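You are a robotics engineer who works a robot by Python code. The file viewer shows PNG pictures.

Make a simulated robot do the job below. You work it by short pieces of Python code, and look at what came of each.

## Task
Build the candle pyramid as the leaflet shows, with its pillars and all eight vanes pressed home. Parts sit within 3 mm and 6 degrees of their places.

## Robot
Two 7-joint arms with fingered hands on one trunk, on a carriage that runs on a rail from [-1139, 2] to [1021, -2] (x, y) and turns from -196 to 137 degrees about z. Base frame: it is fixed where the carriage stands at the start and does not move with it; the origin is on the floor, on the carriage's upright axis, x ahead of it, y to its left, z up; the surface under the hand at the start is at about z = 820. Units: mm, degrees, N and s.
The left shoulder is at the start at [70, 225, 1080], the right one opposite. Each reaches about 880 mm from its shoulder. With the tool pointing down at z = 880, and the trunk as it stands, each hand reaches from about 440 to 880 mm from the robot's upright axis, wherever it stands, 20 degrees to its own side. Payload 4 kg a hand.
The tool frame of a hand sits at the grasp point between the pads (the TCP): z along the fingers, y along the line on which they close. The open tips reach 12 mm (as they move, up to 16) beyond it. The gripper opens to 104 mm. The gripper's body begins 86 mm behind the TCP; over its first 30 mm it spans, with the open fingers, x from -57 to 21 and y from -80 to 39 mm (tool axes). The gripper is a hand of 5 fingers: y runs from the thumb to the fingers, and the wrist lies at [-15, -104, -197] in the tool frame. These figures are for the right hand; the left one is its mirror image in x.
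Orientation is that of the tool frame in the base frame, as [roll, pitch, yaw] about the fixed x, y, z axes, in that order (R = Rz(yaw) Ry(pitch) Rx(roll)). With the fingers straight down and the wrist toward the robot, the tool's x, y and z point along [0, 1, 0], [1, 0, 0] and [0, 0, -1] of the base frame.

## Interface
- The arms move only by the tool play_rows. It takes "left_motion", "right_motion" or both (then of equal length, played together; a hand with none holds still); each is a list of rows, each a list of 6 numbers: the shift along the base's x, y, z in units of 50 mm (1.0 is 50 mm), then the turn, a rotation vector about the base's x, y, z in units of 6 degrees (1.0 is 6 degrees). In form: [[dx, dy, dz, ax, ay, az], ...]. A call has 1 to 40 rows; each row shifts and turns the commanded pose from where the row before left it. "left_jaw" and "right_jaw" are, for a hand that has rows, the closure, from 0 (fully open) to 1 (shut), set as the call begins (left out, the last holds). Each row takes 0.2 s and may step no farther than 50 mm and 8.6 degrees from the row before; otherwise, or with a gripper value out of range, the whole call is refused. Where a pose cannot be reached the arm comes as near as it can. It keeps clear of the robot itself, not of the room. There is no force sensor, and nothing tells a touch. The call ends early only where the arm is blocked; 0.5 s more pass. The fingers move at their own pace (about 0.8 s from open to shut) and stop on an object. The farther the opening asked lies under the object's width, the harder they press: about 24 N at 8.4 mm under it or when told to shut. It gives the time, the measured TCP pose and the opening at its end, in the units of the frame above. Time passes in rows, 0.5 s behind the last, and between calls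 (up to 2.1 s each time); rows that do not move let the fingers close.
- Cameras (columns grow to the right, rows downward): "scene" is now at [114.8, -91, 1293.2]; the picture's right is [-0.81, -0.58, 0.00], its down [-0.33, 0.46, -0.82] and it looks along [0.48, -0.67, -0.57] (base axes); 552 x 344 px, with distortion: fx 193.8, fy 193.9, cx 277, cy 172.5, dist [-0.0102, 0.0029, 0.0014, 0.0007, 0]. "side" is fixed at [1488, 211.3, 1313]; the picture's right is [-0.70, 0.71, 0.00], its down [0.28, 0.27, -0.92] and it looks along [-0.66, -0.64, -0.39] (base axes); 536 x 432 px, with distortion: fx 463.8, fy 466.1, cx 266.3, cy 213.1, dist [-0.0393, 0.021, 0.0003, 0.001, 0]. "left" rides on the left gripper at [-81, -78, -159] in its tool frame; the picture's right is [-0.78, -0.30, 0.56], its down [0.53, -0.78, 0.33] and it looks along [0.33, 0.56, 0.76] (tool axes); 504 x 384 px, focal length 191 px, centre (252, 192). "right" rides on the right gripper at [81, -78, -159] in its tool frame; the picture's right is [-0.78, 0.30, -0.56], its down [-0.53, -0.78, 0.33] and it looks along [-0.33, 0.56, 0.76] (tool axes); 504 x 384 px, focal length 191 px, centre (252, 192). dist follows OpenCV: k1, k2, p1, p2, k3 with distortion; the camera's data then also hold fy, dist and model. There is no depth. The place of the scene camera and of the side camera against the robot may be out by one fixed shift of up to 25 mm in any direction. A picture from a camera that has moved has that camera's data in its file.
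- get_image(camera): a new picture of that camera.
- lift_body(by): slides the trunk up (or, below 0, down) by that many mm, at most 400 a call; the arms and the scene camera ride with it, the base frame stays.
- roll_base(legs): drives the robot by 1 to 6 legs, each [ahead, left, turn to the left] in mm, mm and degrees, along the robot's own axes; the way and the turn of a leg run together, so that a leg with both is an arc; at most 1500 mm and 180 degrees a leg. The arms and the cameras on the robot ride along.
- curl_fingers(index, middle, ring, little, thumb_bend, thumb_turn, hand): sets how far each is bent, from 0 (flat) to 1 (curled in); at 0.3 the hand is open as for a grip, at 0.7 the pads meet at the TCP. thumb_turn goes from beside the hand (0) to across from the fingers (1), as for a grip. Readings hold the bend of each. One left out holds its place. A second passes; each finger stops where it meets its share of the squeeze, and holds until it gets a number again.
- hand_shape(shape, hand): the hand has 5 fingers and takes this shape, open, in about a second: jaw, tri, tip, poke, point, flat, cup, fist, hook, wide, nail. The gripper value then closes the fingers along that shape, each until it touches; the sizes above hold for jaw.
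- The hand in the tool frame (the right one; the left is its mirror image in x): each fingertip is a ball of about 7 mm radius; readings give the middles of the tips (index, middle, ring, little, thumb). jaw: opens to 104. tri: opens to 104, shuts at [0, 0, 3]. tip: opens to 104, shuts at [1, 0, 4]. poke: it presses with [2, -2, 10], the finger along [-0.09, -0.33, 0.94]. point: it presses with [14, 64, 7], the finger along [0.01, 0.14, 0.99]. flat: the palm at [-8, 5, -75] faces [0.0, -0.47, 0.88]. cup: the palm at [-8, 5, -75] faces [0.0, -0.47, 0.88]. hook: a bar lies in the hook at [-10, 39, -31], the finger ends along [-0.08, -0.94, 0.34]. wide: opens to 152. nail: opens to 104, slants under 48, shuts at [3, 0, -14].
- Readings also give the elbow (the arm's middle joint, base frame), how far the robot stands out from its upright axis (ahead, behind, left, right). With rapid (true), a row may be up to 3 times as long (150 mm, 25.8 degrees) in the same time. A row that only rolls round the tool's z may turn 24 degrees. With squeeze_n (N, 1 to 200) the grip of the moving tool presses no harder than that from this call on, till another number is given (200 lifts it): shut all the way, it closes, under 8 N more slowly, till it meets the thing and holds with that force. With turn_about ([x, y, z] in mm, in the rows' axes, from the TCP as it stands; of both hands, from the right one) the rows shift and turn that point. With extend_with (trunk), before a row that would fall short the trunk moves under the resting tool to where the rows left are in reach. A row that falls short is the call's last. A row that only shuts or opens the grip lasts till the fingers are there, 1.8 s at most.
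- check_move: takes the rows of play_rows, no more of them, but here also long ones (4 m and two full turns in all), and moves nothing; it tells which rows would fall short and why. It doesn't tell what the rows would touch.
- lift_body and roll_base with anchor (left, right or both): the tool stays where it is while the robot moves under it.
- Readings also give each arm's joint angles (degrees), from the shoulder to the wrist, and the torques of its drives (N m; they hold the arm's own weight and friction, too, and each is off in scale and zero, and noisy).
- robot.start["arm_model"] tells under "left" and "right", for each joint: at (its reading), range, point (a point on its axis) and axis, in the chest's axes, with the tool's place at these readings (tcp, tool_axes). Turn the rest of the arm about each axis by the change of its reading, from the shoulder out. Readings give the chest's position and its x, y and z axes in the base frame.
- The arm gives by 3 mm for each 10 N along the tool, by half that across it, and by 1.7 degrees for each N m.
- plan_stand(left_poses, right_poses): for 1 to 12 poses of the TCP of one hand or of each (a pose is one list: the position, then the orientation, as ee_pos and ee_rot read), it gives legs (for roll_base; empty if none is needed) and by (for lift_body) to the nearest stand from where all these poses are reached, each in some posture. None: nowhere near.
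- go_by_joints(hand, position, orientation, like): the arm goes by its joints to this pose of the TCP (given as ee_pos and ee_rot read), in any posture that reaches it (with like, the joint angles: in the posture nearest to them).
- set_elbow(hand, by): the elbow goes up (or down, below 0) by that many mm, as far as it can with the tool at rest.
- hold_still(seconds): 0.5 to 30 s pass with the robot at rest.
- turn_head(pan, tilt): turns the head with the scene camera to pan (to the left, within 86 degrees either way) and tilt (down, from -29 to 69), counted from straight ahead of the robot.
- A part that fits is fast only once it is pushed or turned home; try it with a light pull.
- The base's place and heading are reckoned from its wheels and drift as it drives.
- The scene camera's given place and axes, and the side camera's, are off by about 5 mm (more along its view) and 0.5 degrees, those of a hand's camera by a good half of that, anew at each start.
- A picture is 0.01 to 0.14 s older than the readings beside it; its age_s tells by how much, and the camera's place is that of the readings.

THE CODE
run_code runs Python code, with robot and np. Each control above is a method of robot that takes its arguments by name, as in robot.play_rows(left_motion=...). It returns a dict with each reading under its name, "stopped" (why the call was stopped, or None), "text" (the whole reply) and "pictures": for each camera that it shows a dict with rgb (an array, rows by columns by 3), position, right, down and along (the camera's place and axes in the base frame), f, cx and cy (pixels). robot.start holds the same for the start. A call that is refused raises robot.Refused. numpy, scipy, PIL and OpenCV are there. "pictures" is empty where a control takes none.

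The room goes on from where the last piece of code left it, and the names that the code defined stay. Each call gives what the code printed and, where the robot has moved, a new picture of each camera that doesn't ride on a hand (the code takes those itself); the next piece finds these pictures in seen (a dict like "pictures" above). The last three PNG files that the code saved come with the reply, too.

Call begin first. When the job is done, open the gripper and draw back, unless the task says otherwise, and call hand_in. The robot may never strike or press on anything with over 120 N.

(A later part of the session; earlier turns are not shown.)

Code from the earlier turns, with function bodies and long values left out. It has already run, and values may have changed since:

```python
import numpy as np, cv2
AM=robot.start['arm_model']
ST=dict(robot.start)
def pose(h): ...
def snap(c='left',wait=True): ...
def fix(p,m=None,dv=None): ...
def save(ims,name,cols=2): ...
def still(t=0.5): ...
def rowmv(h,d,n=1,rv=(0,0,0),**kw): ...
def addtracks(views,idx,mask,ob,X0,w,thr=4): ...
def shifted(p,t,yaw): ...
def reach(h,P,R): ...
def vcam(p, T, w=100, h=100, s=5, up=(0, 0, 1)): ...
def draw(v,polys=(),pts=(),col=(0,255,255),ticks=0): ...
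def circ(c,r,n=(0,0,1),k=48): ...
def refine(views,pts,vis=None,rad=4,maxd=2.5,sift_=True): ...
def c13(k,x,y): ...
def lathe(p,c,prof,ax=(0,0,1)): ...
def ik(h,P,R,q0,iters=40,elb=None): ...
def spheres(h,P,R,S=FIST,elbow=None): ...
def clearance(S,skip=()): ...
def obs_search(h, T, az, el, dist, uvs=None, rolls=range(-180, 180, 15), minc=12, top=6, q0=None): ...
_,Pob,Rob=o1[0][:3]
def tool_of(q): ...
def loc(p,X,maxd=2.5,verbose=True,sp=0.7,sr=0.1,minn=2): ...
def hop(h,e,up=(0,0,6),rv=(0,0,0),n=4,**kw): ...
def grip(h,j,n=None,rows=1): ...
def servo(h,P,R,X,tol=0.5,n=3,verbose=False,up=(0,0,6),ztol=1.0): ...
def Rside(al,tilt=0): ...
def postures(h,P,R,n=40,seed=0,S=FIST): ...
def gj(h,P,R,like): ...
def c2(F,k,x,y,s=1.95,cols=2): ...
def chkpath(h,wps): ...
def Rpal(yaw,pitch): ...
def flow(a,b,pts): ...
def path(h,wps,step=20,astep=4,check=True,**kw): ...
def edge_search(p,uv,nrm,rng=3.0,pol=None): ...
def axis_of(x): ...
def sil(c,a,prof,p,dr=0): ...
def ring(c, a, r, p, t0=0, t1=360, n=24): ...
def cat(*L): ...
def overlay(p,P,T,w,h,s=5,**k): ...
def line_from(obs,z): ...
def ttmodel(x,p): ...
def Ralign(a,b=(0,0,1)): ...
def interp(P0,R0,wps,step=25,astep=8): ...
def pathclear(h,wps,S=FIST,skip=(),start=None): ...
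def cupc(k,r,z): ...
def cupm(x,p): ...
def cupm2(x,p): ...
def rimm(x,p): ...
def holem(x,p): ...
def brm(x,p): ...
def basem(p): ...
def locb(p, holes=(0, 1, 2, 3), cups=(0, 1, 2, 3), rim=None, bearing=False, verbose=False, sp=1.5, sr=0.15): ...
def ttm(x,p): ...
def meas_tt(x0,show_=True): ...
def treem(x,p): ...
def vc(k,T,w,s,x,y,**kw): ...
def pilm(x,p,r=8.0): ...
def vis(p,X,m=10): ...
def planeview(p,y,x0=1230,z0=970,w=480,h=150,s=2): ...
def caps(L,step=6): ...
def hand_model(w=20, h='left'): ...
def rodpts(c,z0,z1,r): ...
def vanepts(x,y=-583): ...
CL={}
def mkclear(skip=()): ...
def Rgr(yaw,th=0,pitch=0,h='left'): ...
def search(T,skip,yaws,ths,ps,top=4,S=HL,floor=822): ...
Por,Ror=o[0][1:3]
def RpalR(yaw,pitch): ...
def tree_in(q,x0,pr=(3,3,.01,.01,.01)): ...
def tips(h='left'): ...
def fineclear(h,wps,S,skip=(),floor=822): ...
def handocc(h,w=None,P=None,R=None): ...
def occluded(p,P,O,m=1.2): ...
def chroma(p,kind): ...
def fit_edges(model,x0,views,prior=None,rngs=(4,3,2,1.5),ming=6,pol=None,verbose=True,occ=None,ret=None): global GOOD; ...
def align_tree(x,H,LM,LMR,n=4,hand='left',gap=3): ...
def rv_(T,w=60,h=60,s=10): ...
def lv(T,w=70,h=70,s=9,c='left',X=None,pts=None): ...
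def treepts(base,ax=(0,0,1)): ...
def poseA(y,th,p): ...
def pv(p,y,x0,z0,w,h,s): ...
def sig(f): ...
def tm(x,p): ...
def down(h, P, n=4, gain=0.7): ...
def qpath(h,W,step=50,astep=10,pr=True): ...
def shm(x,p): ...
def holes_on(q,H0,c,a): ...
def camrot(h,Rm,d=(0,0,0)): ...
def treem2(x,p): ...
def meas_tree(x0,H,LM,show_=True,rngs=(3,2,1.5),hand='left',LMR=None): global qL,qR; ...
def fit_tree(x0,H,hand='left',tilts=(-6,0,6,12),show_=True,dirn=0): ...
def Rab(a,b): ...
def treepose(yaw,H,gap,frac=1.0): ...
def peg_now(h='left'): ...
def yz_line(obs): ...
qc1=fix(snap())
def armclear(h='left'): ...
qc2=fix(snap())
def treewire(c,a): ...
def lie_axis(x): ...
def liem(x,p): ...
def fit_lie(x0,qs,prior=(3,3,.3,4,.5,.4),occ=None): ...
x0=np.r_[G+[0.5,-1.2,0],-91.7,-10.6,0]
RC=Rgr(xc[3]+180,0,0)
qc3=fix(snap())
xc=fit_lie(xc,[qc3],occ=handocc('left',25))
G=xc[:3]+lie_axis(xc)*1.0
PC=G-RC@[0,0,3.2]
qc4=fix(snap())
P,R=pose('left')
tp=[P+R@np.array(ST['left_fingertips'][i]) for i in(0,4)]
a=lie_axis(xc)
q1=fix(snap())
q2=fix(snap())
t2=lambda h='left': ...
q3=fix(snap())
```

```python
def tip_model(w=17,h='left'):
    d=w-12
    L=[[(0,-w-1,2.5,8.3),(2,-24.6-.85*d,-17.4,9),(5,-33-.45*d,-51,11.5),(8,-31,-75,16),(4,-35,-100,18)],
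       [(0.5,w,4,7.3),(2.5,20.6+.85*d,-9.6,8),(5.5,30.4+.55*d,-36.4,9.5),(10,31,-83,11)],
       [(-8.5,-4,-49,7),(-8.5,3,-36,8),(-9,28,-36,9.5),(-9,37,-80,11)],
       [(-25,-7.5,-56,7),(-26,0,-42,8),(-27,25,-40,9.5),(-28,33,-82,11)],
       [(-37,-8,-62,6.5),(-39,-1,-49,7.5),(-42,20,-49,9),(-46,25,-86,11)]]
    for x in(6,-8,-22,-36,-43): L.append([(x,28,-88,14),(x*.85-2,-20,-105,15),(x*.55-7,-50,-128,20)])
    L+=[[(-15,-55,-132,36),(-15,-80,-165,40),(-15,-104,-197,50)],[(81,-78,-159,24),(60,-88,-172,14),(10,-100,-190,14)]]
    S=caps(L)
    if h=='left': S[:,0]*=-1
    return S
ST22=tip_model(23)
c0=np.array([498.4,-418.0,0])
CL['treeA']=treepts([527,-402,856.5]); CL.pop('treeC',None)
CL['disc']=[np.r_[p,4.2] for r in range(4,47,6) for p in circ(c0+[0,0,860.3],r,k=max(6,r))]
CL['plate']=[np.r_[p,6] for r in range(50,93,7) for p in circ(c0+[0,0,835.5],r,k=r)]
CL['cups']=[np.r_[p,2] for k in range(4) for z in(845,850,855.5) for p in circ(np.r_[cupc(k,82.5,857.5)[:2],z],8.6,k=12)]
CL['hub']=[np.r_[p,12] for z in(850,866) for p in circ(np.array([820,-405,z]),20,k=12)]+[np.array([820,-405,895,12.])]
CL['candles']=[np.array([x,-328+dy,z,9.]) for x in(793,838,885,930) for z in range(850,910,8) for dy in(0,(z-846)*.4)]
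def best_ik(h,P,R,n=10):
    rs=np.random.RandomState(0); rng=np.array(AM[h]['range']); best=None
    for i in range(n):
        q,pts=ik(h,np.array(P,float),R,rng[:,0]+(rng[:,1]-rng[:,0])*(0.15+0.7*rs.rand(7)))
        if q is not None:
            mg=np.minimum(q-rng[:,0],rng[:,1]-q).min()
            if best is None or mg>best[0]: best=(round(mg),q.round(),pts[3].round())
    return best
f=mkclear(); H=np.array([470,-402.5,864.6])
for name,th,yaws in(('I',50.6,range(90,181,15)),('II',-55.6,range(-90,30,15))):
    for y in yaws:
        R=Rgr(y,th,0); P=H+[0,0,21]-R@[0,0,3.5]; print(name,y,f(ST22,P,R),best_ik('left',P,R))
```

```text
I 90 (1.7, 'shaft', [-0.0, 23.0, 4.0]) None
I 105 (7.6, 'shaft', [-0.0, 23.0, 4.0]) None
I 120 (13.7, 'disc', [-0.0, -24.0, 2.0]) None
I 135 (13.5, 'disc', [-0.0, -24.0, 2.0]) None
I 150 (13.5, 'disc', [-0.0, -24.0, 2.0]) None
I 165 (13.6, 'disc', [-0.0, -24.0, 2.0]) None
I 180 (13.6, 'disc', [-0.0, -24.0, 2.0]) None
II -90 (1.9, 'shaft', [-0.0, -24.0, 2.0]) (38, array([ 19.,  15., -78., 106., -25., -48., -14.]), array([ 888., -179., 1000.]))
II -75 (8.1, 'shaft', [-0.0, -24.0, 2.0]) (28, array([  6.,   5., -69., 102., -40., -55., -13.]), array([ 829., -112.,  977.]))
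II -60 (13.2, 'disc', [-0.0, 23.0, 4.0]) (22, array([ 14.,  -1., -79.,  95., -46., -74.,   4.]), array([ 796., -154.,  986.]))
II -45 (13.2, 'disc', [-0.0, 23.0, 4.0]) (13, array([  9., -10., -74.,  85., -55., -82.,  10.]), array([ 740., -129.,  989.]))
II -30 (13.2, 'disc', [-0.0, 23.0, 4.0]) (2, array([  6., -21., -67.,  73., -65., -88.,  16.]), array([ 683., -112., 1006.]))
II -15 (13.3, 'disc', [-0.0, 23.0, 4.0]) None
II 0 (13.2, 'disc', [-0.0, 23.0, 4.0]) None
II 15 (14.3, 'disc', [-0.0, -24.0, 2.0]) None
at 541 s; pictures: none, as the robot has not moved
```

```python
f=mkclear()
for L in([670,-400],[660,-460],[680,-340],[650,-360]):
  for b in(30,45,60,75,90):
    g=np.r_[L,832.0]; R1=Rgr(b-180,0,0); R2=Rgr(b,45,0); P1=g-R1@[0,0,3.5]; P2=g-R2@[0,0,3.5]
    b1=best_ik('left',P1,R1,6); b2=best_ik('left',P2,R2,6)
    print(L,b,'place',f(ST22,P1,R1,800)[:2],b1 and b1[0],'| pick',f(ST22,P2,R2,800)[:2],b2 and b2[0], b2 and b2[2])
R2=Rgr(0,45,0); C=ST22[:,:3]@R2.T-R2@[0,0,3.5]; z=C[:,2]-ST22[:,3]; i=np.argsort(z); print([(ST22[k].round().tolist(),round(z[k],1)) for k in i[:12]])
```

```text
[670, -400] 30 place (24.2, 'floor') 32 | pick (14.3, 'candles') 23 [ 816.   77. 1007.]
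[670, -400] 45 place (13.6, 'pil1') 11 | pick (20.5, 'candles') 28 [ 874.   51. 1001.]
[670, -400] 60 place (6.6, 'pil1') 30 | pick (24.4, 'floor') 20 [ 790.   72. 1006.]
[670, -400] 75 place (16.0, 'pil1') 48 | pick (24.4, 'floor') 12 [ 747.   60. 1008.]
[670, -400] 90 place (24.2, 'floor') 42 | pick (24.4, 'floor') 13 [750.  13. 992.]
[660, -460] 30 place (-5.1, 'pil1') 33 | pick (18.8, 'candles') 19 [794.  22. 988.]
[660, -460] 45 place (12.9, 'pil1') 24 | pick (24.4, 'floor') 21 [926. -59. 991.]
[660, -460] 60 place (8.3, 'pil1') 31 | pick (24.4, 'floor') 35 [897. -77. 983.]
[660, -460] 75 place (-7.5, 'pil1') 41 | pick (24.4, 'floor') 23 [807. -42. 975.]
[660, -460] 90 place (-5.7, 'pil1') 49 | pick (24.4, 'floor') 11 [738. -44. 985.]
[680, -340] 30 place (24.2, 'floor') 35 | pick (-6.0, 'candles') 25 [1005.   18. 1042.]
[680, -340] 45 place (24.2, 'floor') 16 | pick (12.9, 'candles') 27 [ 934.   67. 1024.]
[680, -340] 60 place (24.2, 'floor') 18 | pick (24.4, 'floor') 29 [ 844.  104. 1022.]
[680, -340] 75 place (24.2, 'floor') 37 | pick (24.4, 'floor') 14 [ 755.  115. 1036.]
[680, -340] 90 place (24.2, 'floor') 32 | pick (24.4, 'floor') 7 [ 716.   92. 1033.]
[650, -360] 30 place (24.2, 'floor') 34 | pick (24.4, 'floor') 25 [1018.  -75. 1038.]
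[650, -360] 45 place (24.2, 'floor') 16 | pick (24.4, 'floor') 30 [ 878.   72. 1010.]
[650, -360] 60 place (24.2, 'floor') 34 | pick (24.4, 'floor') 21 [ 797.   96. 1018.]
[650, -360] 75 place (24.2, 'floor') 41 | pick (24.4, 'floor') 19 [ 784.   66. 1004.]
[650, -360] 90 place (24.2, 'floor') 36 | pick (24.4, 'floor') 11 [ 734.   48. 1007.]
[([-0.0, -24.0, 2.0, 8.0], np.float64(-7.6)), ([-0.0, 23.0, 4.0, 7.0], np.float64(-7.3)), ([-1.0, -27.0, -4.0, 9.0], np.float64(-2.7)), ([-2.0, 26.0, -3.0, 8.0], np.float64(-2.1)), ([42.0, 20.0, -49.0, 9.0], np.float64(-1.6)), ([42.0, 20.0, -49.0, 9.0], np.float64(-1.6)), ([41.0, 13.0, -49.0, 8.0], np.float64(-0.4)), ([40.0, 6.0, -49.0, 8.0], np.float64(0.8)), ([43.0, 21.0, -55.0, 9.0], np.float64(2.0)), ([39.0, -1.0, -49.0, 8.0], np.float64(2.0)), ([39.0, -1.0, -49.0, 8.0], np.float64(2.0)), ([27.0, 25.0, -40.0, 10.0], np.float64(2.2))]
at 541 s; pictures: none, as the robot has not moved
```

```python
g=np.array([655,-370,832.0]); R1=Rgr(-115,0,0); P1=g-R1@[0,0,3.5]
P0,R0=pose('left')
W=[(P0+[0,0,100],R0),(P0+[-10,10,200],R0),([860,-590,1075],Rgr(50,0,0)),([740,-510,1060],Rgr(0,0,0)),([680,-440,1000],Rgr(-50,0,0)),([655,-380,930],Rgr(-95,0,0)),(P1+[0,0,50],R1),(P1,R1)]
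print(chkpath('left',W)[:500]); qpath('left',W); print(fineclear('left',W[1:],ST22,floor=800))
```

```text
every row is in reach
left fingertips at the last pose, as now bent (base frame): [[640.0, -363.0, 832.0], [655.0, -379.0, 894.0], [649.0, -395.0, 900.0], [645.0, -406.0, 906.0], [671.0, -377.0, 833.0]]
[ 953. -669.  896.] [ 51.  16. -35.  46.  -1. -95.  99.]
[ 953. -669.  946.] [  52.   18.  -34.   54.   -0. -102.   96.]
[ 950. -666.  979.] [  53.   19.  -33.   59.    0. -107.   95.]
[ 947. -662. 1013.] [  55.   20.  -33.   63.    0. -112.   93.]
[ 943. -659. 1046.] [  68.   30.  -61.   66.   30. -112.  107.]
[ 922. -642. 1053.] [  66.   34.  -61.   77.   31. -112.  104.]
[ 902. -624. 1060.] [  65.   37.  -62.   87.   32. -112.  101.]
[ 881. -607. 1068.] [  64.   39.  -62.   95.   33. -111.   97.]
[ 860. -590. 1075.] [  64.   41.  -62.  102.   35. -109.   93.]
[ 836. -574. 1072.] [  63.   43.  -63.  108.   35. -105.   89.]
[ 812. -558. 1069.] [  62.   44.  -64.  113.   36. -102.   85.]
[ 788. -542. 1066.] [ 62.  45. -65. 117.  37. -98.  80.]
[ 764. -526. 1063.] [ 61.  45. -66. 121.  37. -93.  75.]
[ 740. -510. 1060.] [ 61.  45. -67. 124.  38. -89.  69.]
[ 728. -496. 1048.] [ 59.  47. -69. 125.  39. -82.  62.]
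[ 716. -482. 1036.] [ 58.  49. -70. 126.  41. -75.  54.]
[ 704. -468. 1024.] [ 58.  50. -72. 126.  44. -69.  46.]
[ 692. -454. 1012.] [ 57.  50. -74. 126.  47. -63.  36.]
[ 680. -440. 1000.] [ 57.  50. -76. 125.  51. -58.  26.]
[ 675. -428.  986.] [ 57.  50. -78. 124.  56. -54.  15.]
[ 670. -416.  972.] [ 58.  50. -81. 122.  62. -50.   3.]
[ 665. -404.  958.] [ 58.  49. -83. 120.  69. -48.  -9.]
[ 660. -392.  944.] [ 59.  47. -86. 117.  75. -48. -21.]
[ 655. -380.  930.] [ 59.  46. -88. 115.  81. -49. -33.]
[ 655. -375.  908.] [ 58.  43. -89. 110.  88. -50. -48.]
[ 655. -370.  886.] [ 58.  40. -91. 105.  93. -54. -61.]
[ 655. -370.  836.] [ 53.  37. -92.  98.  92. -51. -66.]
((24.2, 'floor', None), [655.0, -370.0, 836.0])
at 541 s; pictures: scene, side
```

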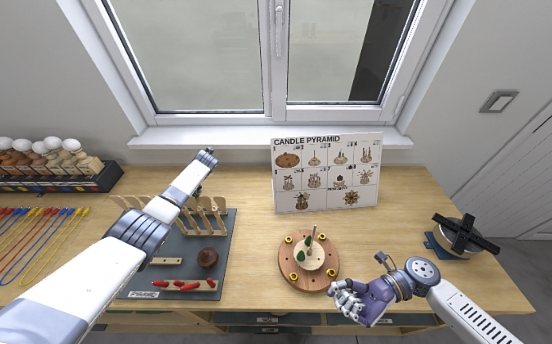

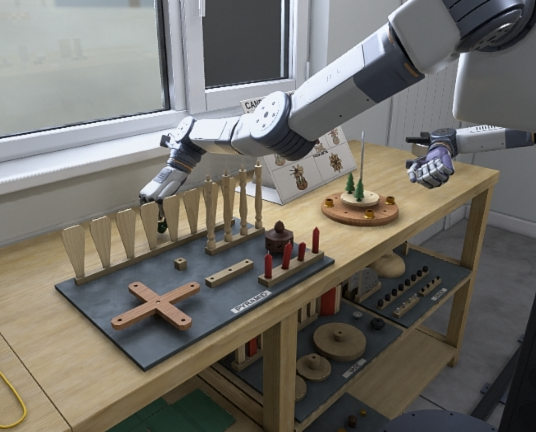

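```python
path('left',W[:4],step=18,astep=4); print(t2())
path('left',W[4:7]+[(P1+[0,0,15],R1)],step=15,astep=4); still(); print(t2())
q=fix(snap()); Pt,Rt=tool_of(q); g0=Pt+Rt@[0,0,3.5]
xc=fit_lie(np.r_[g0,65,-10,0],[q],prior=(2,2,1,4,4,.4),occ=handocc('left',17)); print(xc[:3]-g0)
a=lie_axis(xc); save([draw(vcam(q,g0,110,110,8),treewire(xc[:3]-29*a,a))],'a')
```

```text
left at [ 741.  -509.1 1060.7] err [1.  0.9 0.7] q [53.3, 42.8, -59.0, 124.1, 35.1, -92.7, 63.9] elbow [1040.4, -286.4, 1167.9] tips [[-0.5, 17.1, 4.2], [8.0, -3.2, -57.9], [0.8, -16.7, 3.0]]
[[-0.5, 17.1, 4.2], [0.8, -16.7, 3.0]]
left at [ 654.4 -369.5  850.9] err [-0.6  0.5  0.4] q [48.0, 38.0, -83.1, 100.7, 87.2, -56.9, -63.9] elbow [1012.8, -278.5, 1128.2] tips [[-0.5, 17.1, 4.2], [8.0, -3.2, -57.9], [-1.0, -17.1, 2.3]]
[[-0.5, 17.1, 4.2], [0.8, -16.8, 2.6]]
fit [ 654.2  -368.95  847.58   66.28  -12.84    0.31] sd [0.62 0.31 0.95 1.71 3.59 0.09] ['30/38 med 0.16']
[-0.82 -0.24  0.39]
at 556 s; pictures: scene, side, a.png
```

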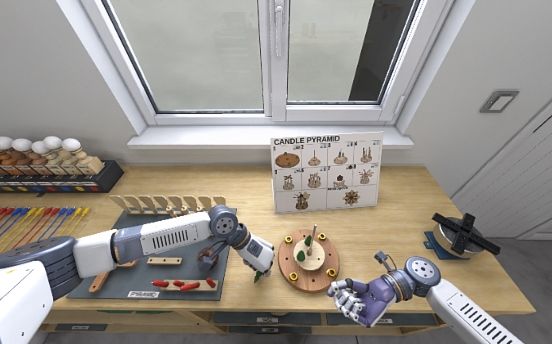

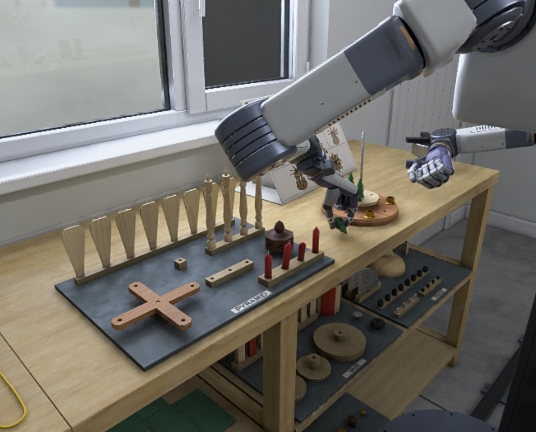

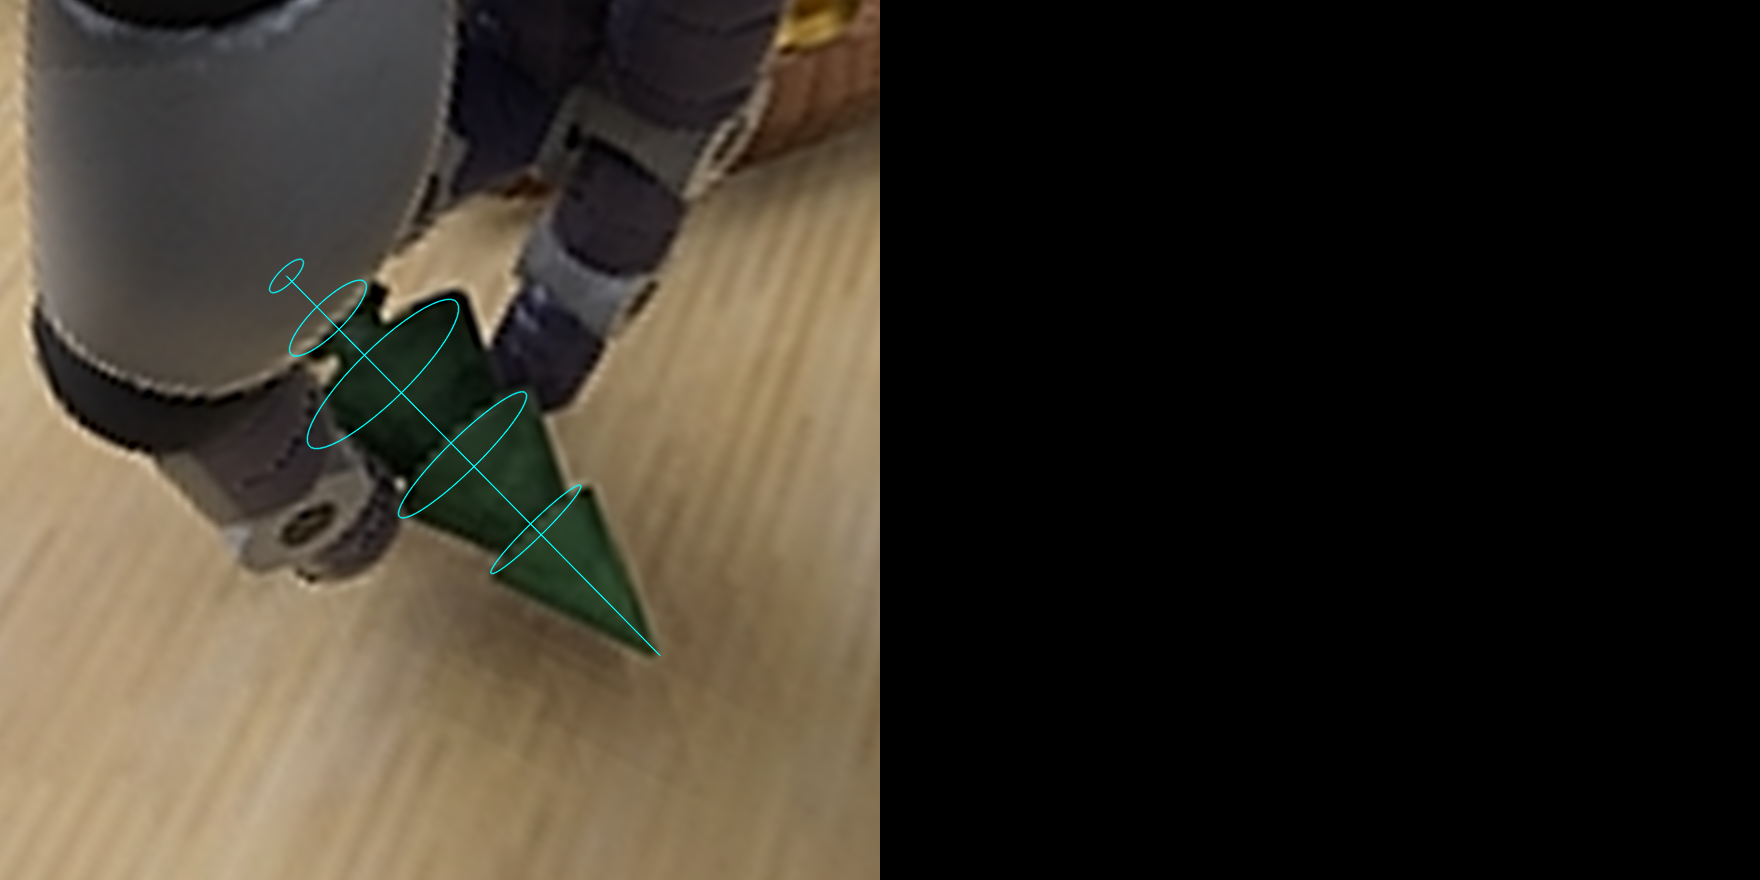

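```python
rowmv('left',[0,0,835.3-pose('left')[0][2]],n=7); still(); print(pose('left')[0],t2())
grip('left',0.80); still(); grip('left',0.72); still(1.0); q1=fix(snap())
still(1.0); q2=fix(snap())
xc=fit_lie(np.r_[xc[:2],832,xc[3],-10.6,0],[q2],occ=handocc('left',22))
a=lie_axis(xc); save([draw(vcam(q,xc[:3],110,110,8),treewire(xc[:3]-29*a,a)) for q in (q1,q2)],'a')
```

```text
[ 653.7 -370.5  834.3] [[-0.5, 17.1, 4.2], [0.0, -17.2, 2.8]]
gap 19.1 tips [[-0.2, 18.2, 5.4], [8.0, -3.2, -57.9], [24.5, -5.4, -64.4], [36.8, -6.3, -70.1], [0.0, -18.8, 2.6]]
gap 28.8 tips [[-0.2, 22.2, 4.3], [8.7, -3.7, -48.4], [24.4, -8.3, -58.8], [36.2, -7.9, -64.4], [-0.3, -23.4, 2.6]]
fit [ 653.82 -371.28  832.01   65.97  -10.65    0.24] sd [0.24 0.19 0.3  0.41 0.5  0.08] ['37/38 med 0.39']
at 562 s; pictures: scene, side, a.png
```

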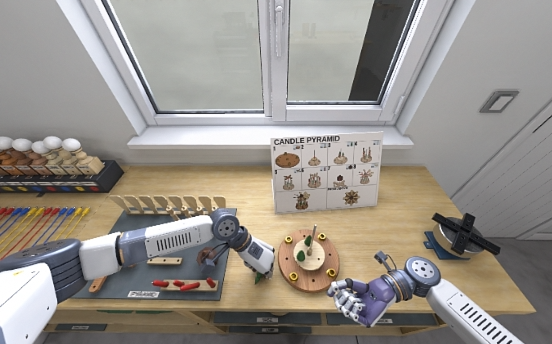

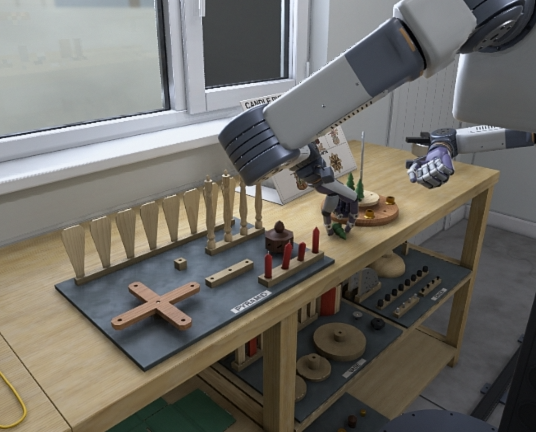

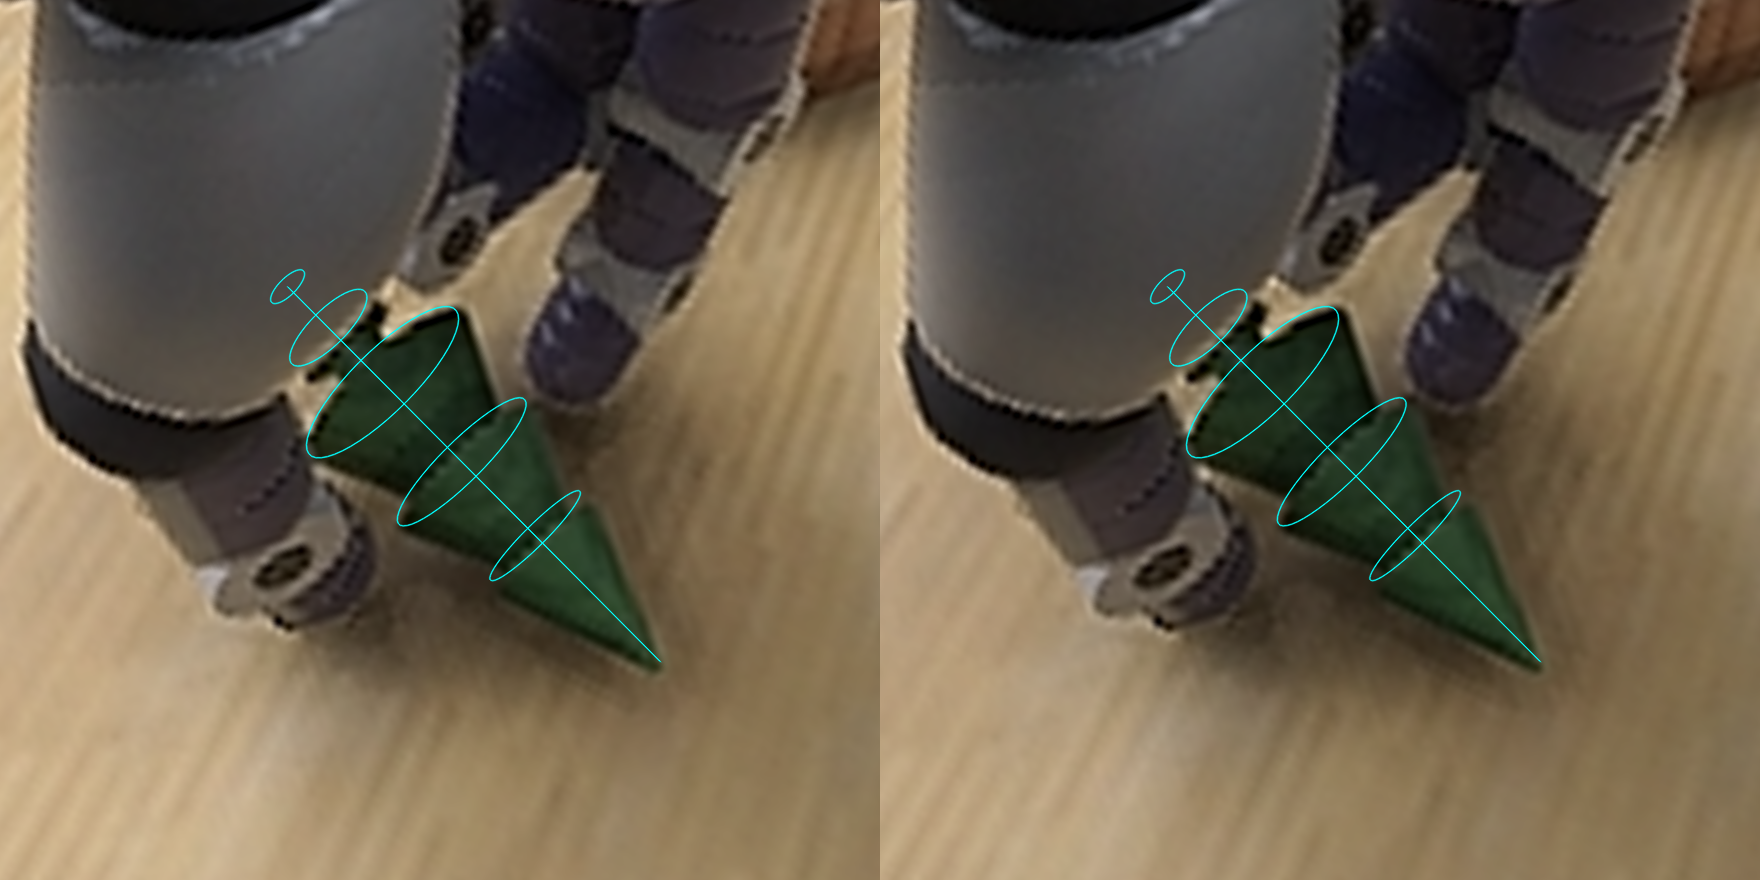

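```python
grip('left',0.66)
rowmv('left',[0,0,25],n=4); rowmv('left',[0,0,60],n=4)
G=xc[:3]+lie_axis(xc)*1.0; G[2]=832
R2=Rgr(xc[3],47,0); P2=G-R2@[0,0,3.5]
W=[([660,-390,950],Rgr(-70,0,0)),([660,-390,950],Rgr(-10,15,0)),([660,-380,930],Rgr(35,35,0)),(P2+[0,0,60],R2),(P2,R2)]
print(chkpath('left',W)[:400]); qpath('left',W,astep=15); print(fineclear('left',W[:-1],ST22,floor=822))
print('cam at Pob',Pob+Rob@[81,-78,-159],Rob, Rob@np.array([-0.3343,0.555,0.7618]))
```

```text
gap 32.3 tips [[-0.4, 25.3, 5.3], [8.0, -4.0, -47.8], [23.7, -7.7, -56.3], [36.5, -7.4, -61.4], [0.1, -25.2, 3.1]]
every row is in reach
left fingertips at the last pose, as now bent (base frame): [[678.0, -383.0, 830.0], [669.0, -332.0, 860.0], [673.0, -315.0, 853.0], [677.0, -303.0, 848.0], [632.0, -362.0, 831.0]]
[ 656. -375.  930.] [ 52.  44. -79. 114.  81. -56. -39.]
[ 658. -383.  940.] [ 50.  47. -78. 119.  70. -52. -20.]
[ 660. -390.  950.] [ 48.  48. -76. 124.  57. -53.   2.]
[ 660. -390.  950.] [ 44.  49. -73. 126.  48. -54.  17.]
[ 660. -390.  950.] [ 40.  49. -70. 128.  39. -56.  32.]
[ 660. -390.  950.] [ 35.  48. -67. 130.  30. -60.  46.]
[ 660. -390.  950.] [ 31.  46. -65. 132.  23. -66.  58.]
[ 660. -390.  950.] [ 27.  43. -62. 133.  17. -73.  70.]
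[ 660. -388.  945.] [ 20.  42. -61. 134.   6. -74.  81.]
[ 660. -385.  940.] [ 13.  40. -59. 135.  -5. -76.  91.]
[ 660. -382.  935.] [  7.  36. -58. 134. -15. -79. 101.]
[ 660. -380.  930.] [  2.  32. -57. 133. -24. -81. 111.]
[ 658. -376.  918.] [ -3.  27. -58. 129. -37. -83. 120.]
[ 657. -372.  906.] [ -7.  22. -59. 124. -47. -85. 129.]
[ 655. -368.  894.] [-10.  16. -59. 118. -56. -88. 139.]
[ 655. -368.  864.] [-10.  17. -59. 113. -56. -85. 143.]
[ 655. -368.  834.] [ -9.  16. -59. 107. -57. -82. 148.]
((48.7, 'candles', [43.0, 28.0, -88.0]), [656.0, -371.0, 903.0])
cam at Pob [ 303.94 -418.    904.38] [[ 0.35  0.65  0.67]
 [ 0.89 -0.   -0.46]
 [-0.3   0.76 -0.57]] [ 0.76 -0.65  0.09]
at 565 s; pictures: scene, side
```

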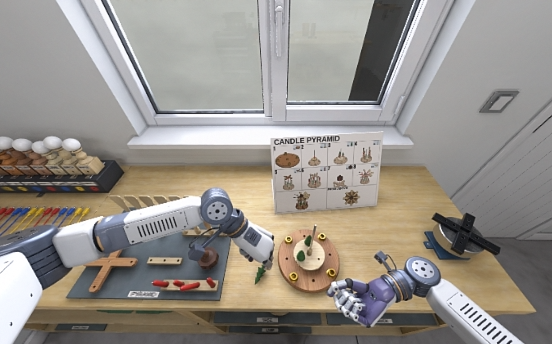

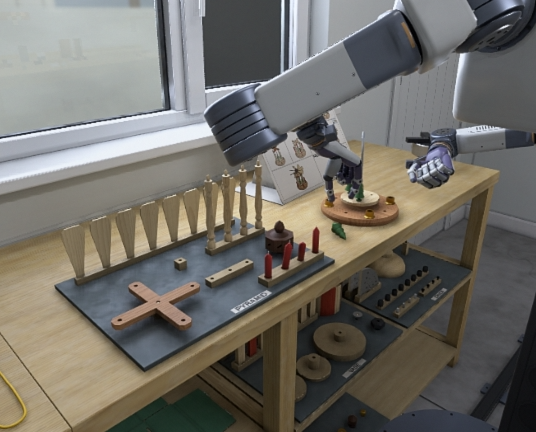

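```python
Por3=Por+[-95,-15,15]
path('right',[(pose('right')[0]+[-60,0,5],pose('right')[1]),(Por3,Ror)],step=20,astep=4)
path('left',W[:-1],step=20,astep=6); still(); qa=fix(snap())
path('left',[(P2+[0,0,28],R2)],step=10); still(); qb=fix(snap())
x1=fit_lie(xc,[qa],occ=handocc('left',25,*tool_of(qa))); x2=fit_lie(xc,[qb],occ=handocc('left',25))
a=lie_axis(x2); save([draw(vcam(q,x2[:3],110,110,8),treewire(x2[:3]-29*a,a)) for q in (qa,qb)],'a')
```

```text
right at [ 353.  -338.5  971.3] err [-0.87 -1.24  0.18] q [5.5, 49.2, -21.9, 81.1, 125.2, -107.3, 106.0] elbow [114.2, -113.5, 1090.9] tips [[5.8, -6.6, -56.9], [-9.1, -7.3, -57.3], [19.6, 18.1, -18.8]]
left at [ 654.1 -369.8  892.1] err [-1.17 -1.76 -2.29] q [-10.5, 15.5, -57.4, 117.7, -56.5, -86.6, 137.6] elbow [895.4, -15.9, 985.7] tips [[-0.4, 25.3, 5.3], [8.0, -4.0, -47.8], [0.1, -25.2, 3.1]]
left at [ 656.  -367.6  863.3] err [0.73 0.44 0.91] q [-10.7, 16.2, -57.6, 113.0, -56.6, -84.1, 142.8] elbow [901.0, -17.6, 987.1] tips [[-0.4, 25.3, 5.3], [8.0, -4.0, -47.8], [0.1, -25.2, 3.1]]
fit [ 653.69 -372.51  832.01   65.81  -10.65    0.25] sd [0.77 0.58 0.3  3.68 0.5  0.4 ] ['4/38 med 0.13']
fit [ 654.28 -375.5   832.03   64.36  -10.66    0.28] sd [0.41 0.43 0.3  0.99 0.5  0.4 ] ['12/38 med 0.12']
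at 577 s; pictures: scene, side, a.png
```

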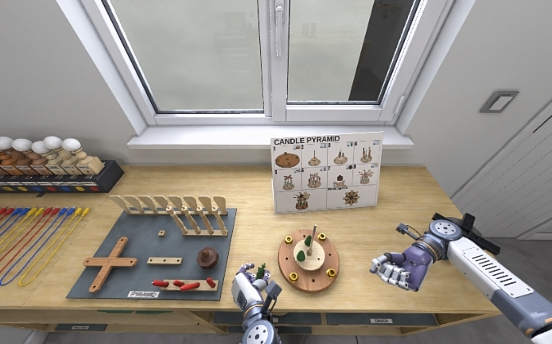

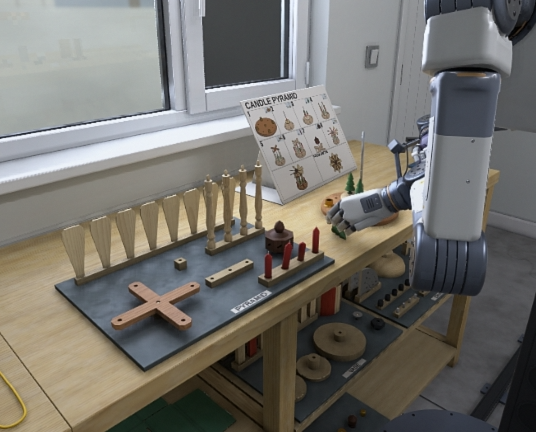

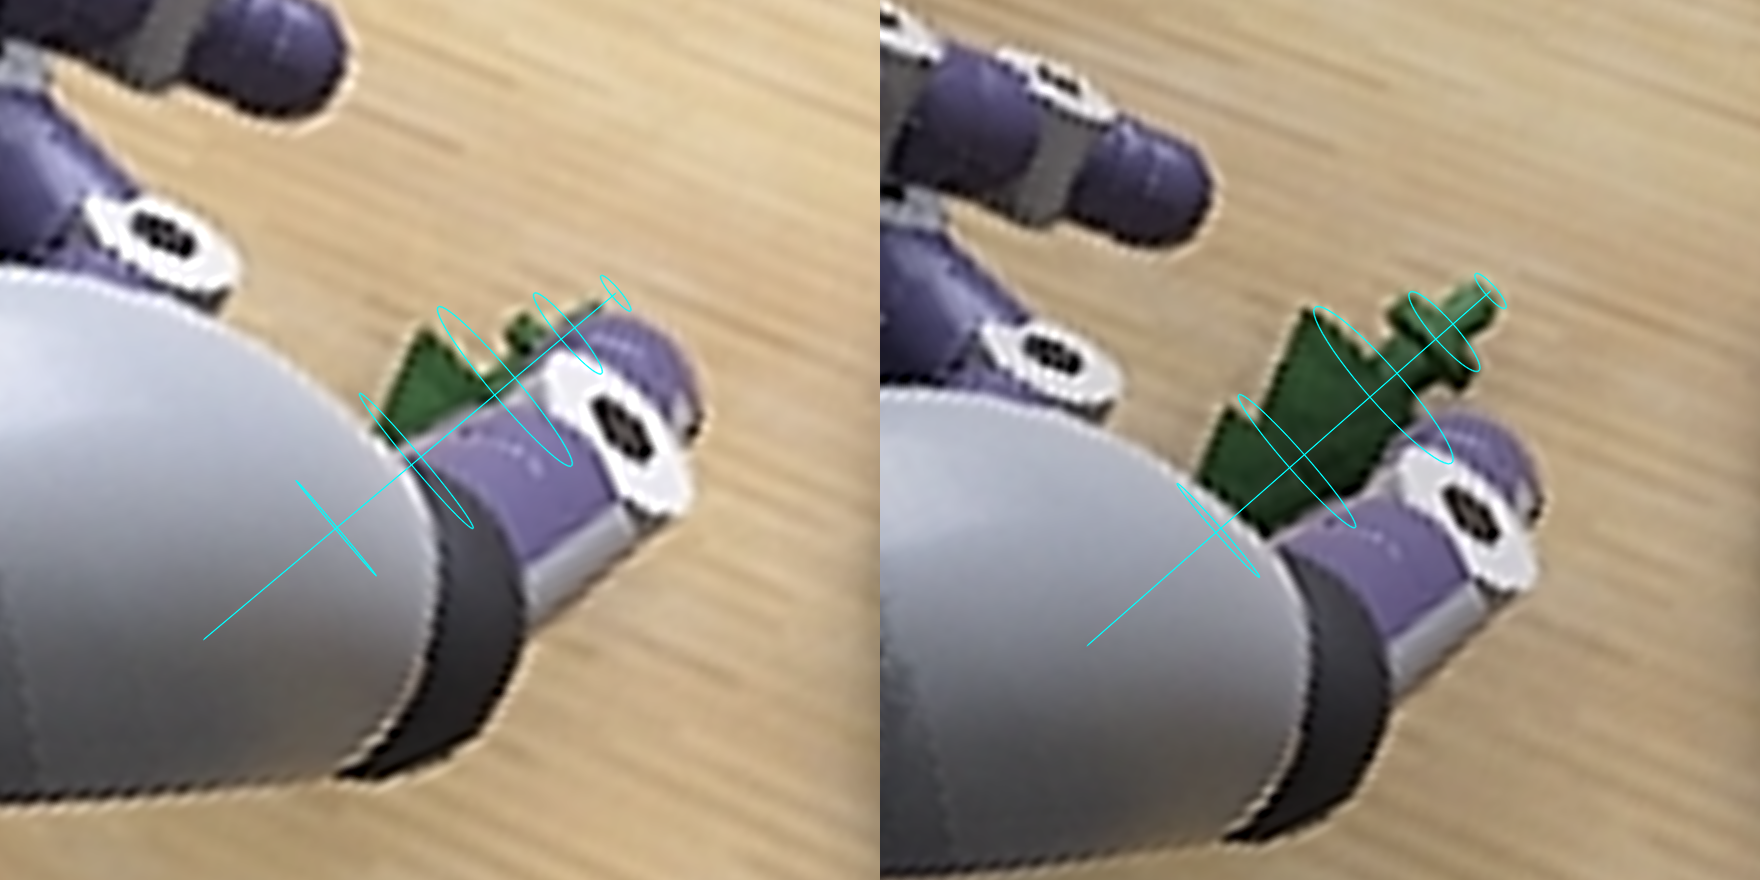

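```python
_liem=liem
def liem(x,p):
    a=lie_axis(x); c=x[:3]-a*29; s=np.cross(a,c-p['position']); s/=np.linalg.norm(s)
    L=[_liem(x,p),sil(c,a,[(z,2.9+x[5]) for z in(2,3.5,5)]+[(9.3,6.6+x[5])],p)]
    f=np.cross(a,s); f*=np.sign(f@(p['position']-c)); sg=1 if (p['position']-c)@a<0 else 1
    Pp=np.array([c+s*t for t in(-1,0,1)]); L.append((Pp,Pp-a,Pp+s))
    return cat(*L)
G=np.array([655.1,-373.4,832]); P2=G-R2@[0,0,3.5]
down('left',P2+[0,0,9],4,0.7); still(); qb=fix(snap())
x2=fit_lie(np.r_[G,65.5,-10.6,0.2],[qb],occ=handocc('left',25))
a=lie_axis(x2); P,R=pose('left'); tp=[P+R@np.array(t) for t in t2()]; print([t-x2[:3] for t in tp])
save([draw(vcam(q,x2[:3],110,110,8),treewire(x2[:3]-29*a,a),pts=tp) for q in (qb,)],'a')
```

```text
err [-0.14 -1.24 -0.59] [-10.5, 15.8, -57.3, 108.7, -57.3, -81.5, 146.1]
fit [ 653.85 -374.3   832.04   63.91  -10.56   -0.12] sd [0.12 0.23 0.3  0.41 0.48 0.09] ['31/49 med 0.21']
[array([ 23.58, -11.95,   7.73]), array([-21.8 ,  10.27,   9.14])]
at 578 s; pictures: scene, side, a.png
```

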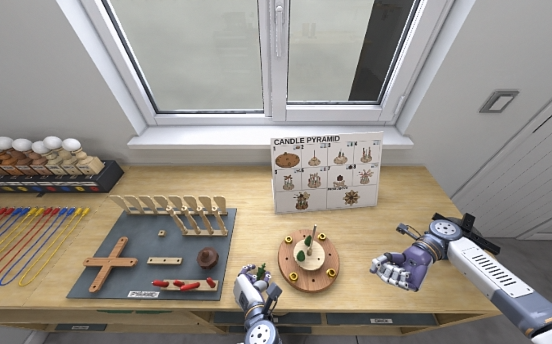

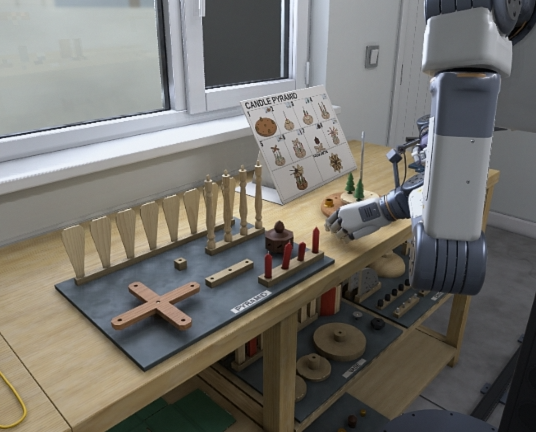

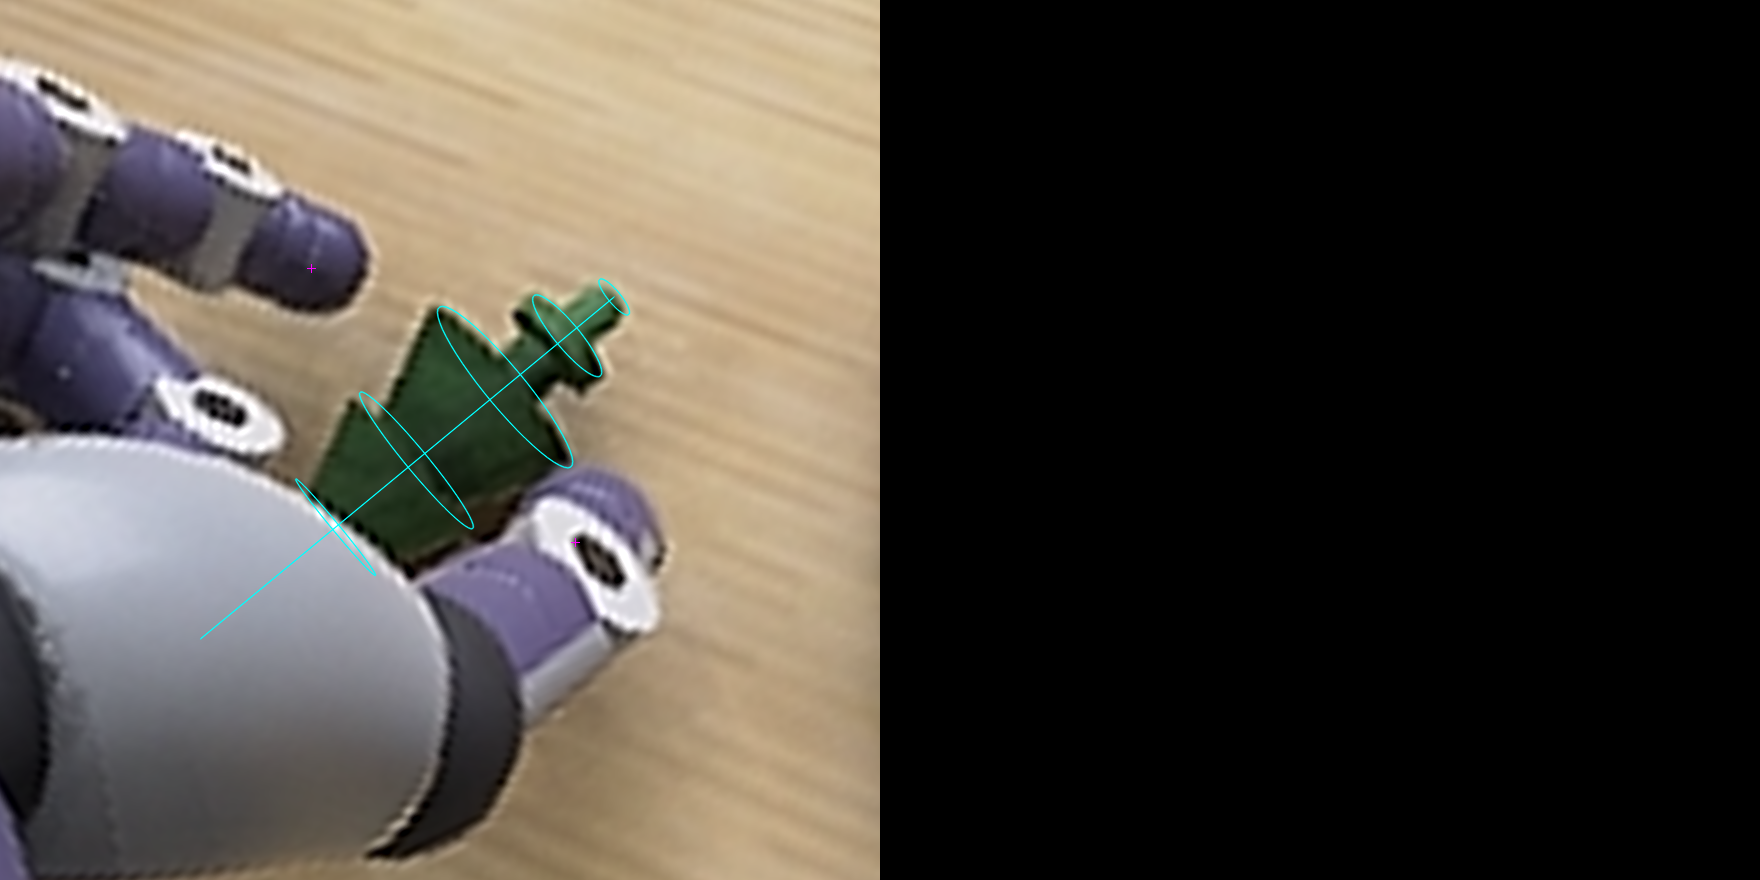

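```python
G=x2[:3]+0.7*a; G[2]=832; P2=G-R2@[0,0,3.8]
down('left',P2,4,0.6); still(); q0=fix(snap()); P,R=pose('left'); tp=[P+R@np.array(t) for t in t2()]; print([t-G for t in tp])
grip('left',1.0,5); still(); q1=fix(snap())
rowmv('left',[0,0,12],n=4); still(1.5); q2=fix(snap()); print(t2())
save([draw(vcam(q,tool_of(q)[0]+[0,0,-3],90,90,7)) for q in (q0,q1,q2)],'a',3)
```

```text
err [0.52 2.84 0.61] [-10.7, 15.7, -57.4, 107.2, -57.8, -80.8, 147.3]
[array([23.08, -8.67, -0.03]), array([-22.3 ,  13.55,   1.38])]
gap 17.9 tips [[0.2, 17.5, 4.3], [8.3, -3.4, -53.2], [25.2, -6.8, -60.8], [36.1, -7.3, -65.9], [0.1, -18.2, 2.8]]
[[0.2, 17.5, 4.3], [0.1, -18.2, 2.8]]
at 584 s; pictures: scene, side, a.png
```

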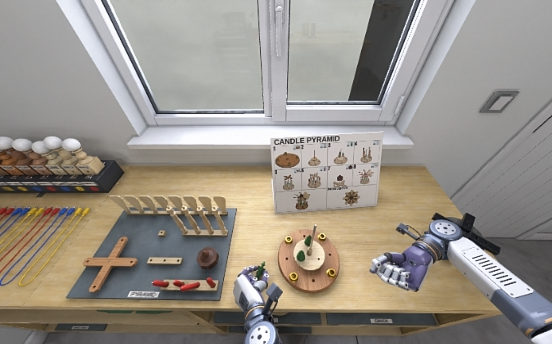

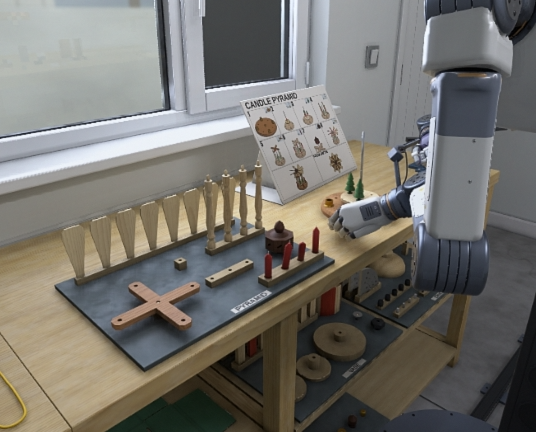

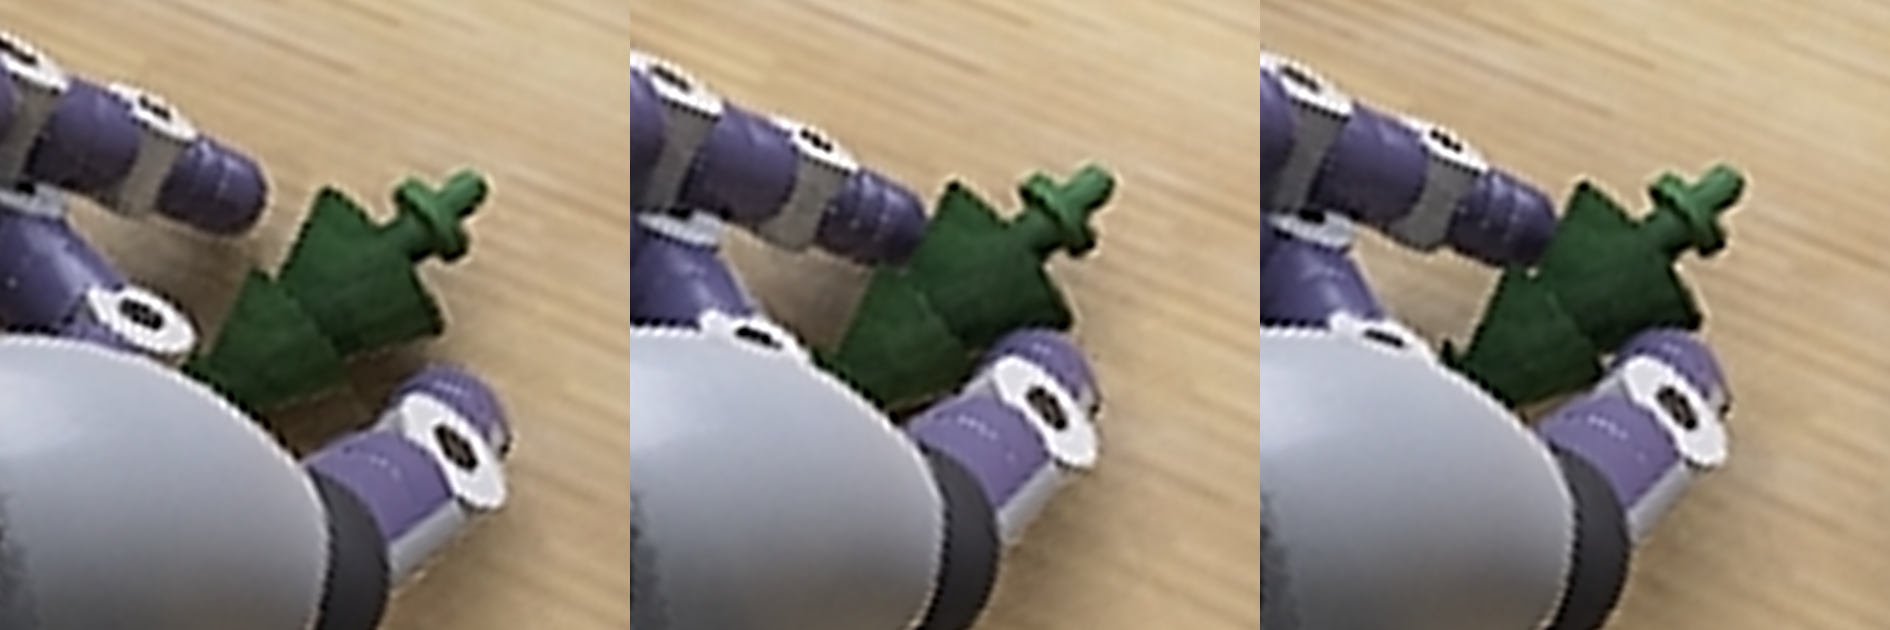

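```python
R3=Rgr(-72,-53.6,0); H=np.array([470,-402.5,864.6]); P3=H+[0,0,30]-R3@[0,0,3.5]
P0,R0=pose('left')
W=[(P0+[0,0,50],R0),([655,-380,920],Rgr(25,20,0)),([650,-380,930],Rgr(-20,-10,0)),([630,-360,930],Rgr(-60,-40,0)),([560,-335,935],R3),(P3+[5,40,35],R3)]
print(chkpath('left',W+[(P3,R3)])[:400]); qpath('left',W,astep=15); print(fineclear('left',W,tip_model(18),floor=822))
```

```text
every row is in reach
left fingertips at the last pose, as now bent (base frame): [[455.0, -407.0, 894.0], [461.0, -358.0, 936.0], [464.0, -362.0, 954.0], [466.0, -364.0, 967.0], [488.0, -395.0, 895.0]]
[ 655. -371.  897.] [-11.  15. -57. 118. -57. -87. 138.]
[ 655. -373.  903.] [ -8.  19. -57. 123. -48. -86. 125.]
[ 655. -375.  908.] [ -5.  22. -56. 127. -39. -86. 112.]
[ 655. -378.  914.] [ -0.  25. -55. 130. -28. -87. 100.]
[ 655. -380.  920.] [  5.  26. -55. 131. -16. -90.  89.]
[ 654. -380.  922.] [ 10.  28. -58. 131. -12. -91.  79.]
[ 652. -380.  925.] [ 15.  29. -61. 131.  -8. -92.  68.]
[ 651. -380.  928.] [ 20.  29. -64. 130.  -4. -93.  58.]
[ 650. -380.  930.] [ 25.  29. -68. 130.  -0. -94.  48.]
[ 645. -375.  930.] [ 27.  29. -74. 131.  -5. -92.  42.]
[ 640. -370.  930.] [ 29.  30. -81. 131. -10. -90.  35.]
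[ 635. -365.  930.] [ 32.  31. -87. 132. -14. -88.  29.]
[ 630. -360.  930.] [ 34.  31. -92. 132. -18. -85.  22.]
[ 595. -348.  932.] [ 34.  26. -98. 129. -26. -86.  18.]
[ 560. -335.  935.] [  34.   20. -103.  126.  -32.  -87.   14.]
[ 517. -347.  933.] [  34.   13. -101.  119.  -30.  -87.   13.]
[ 474. -360.  932.] [ 34.   6. -99. 112. -27. -85.  12.]
((20.7, 'floor', None), [655.0, -371.0, 853.0])
at 584 s; pictures: scene, side
```

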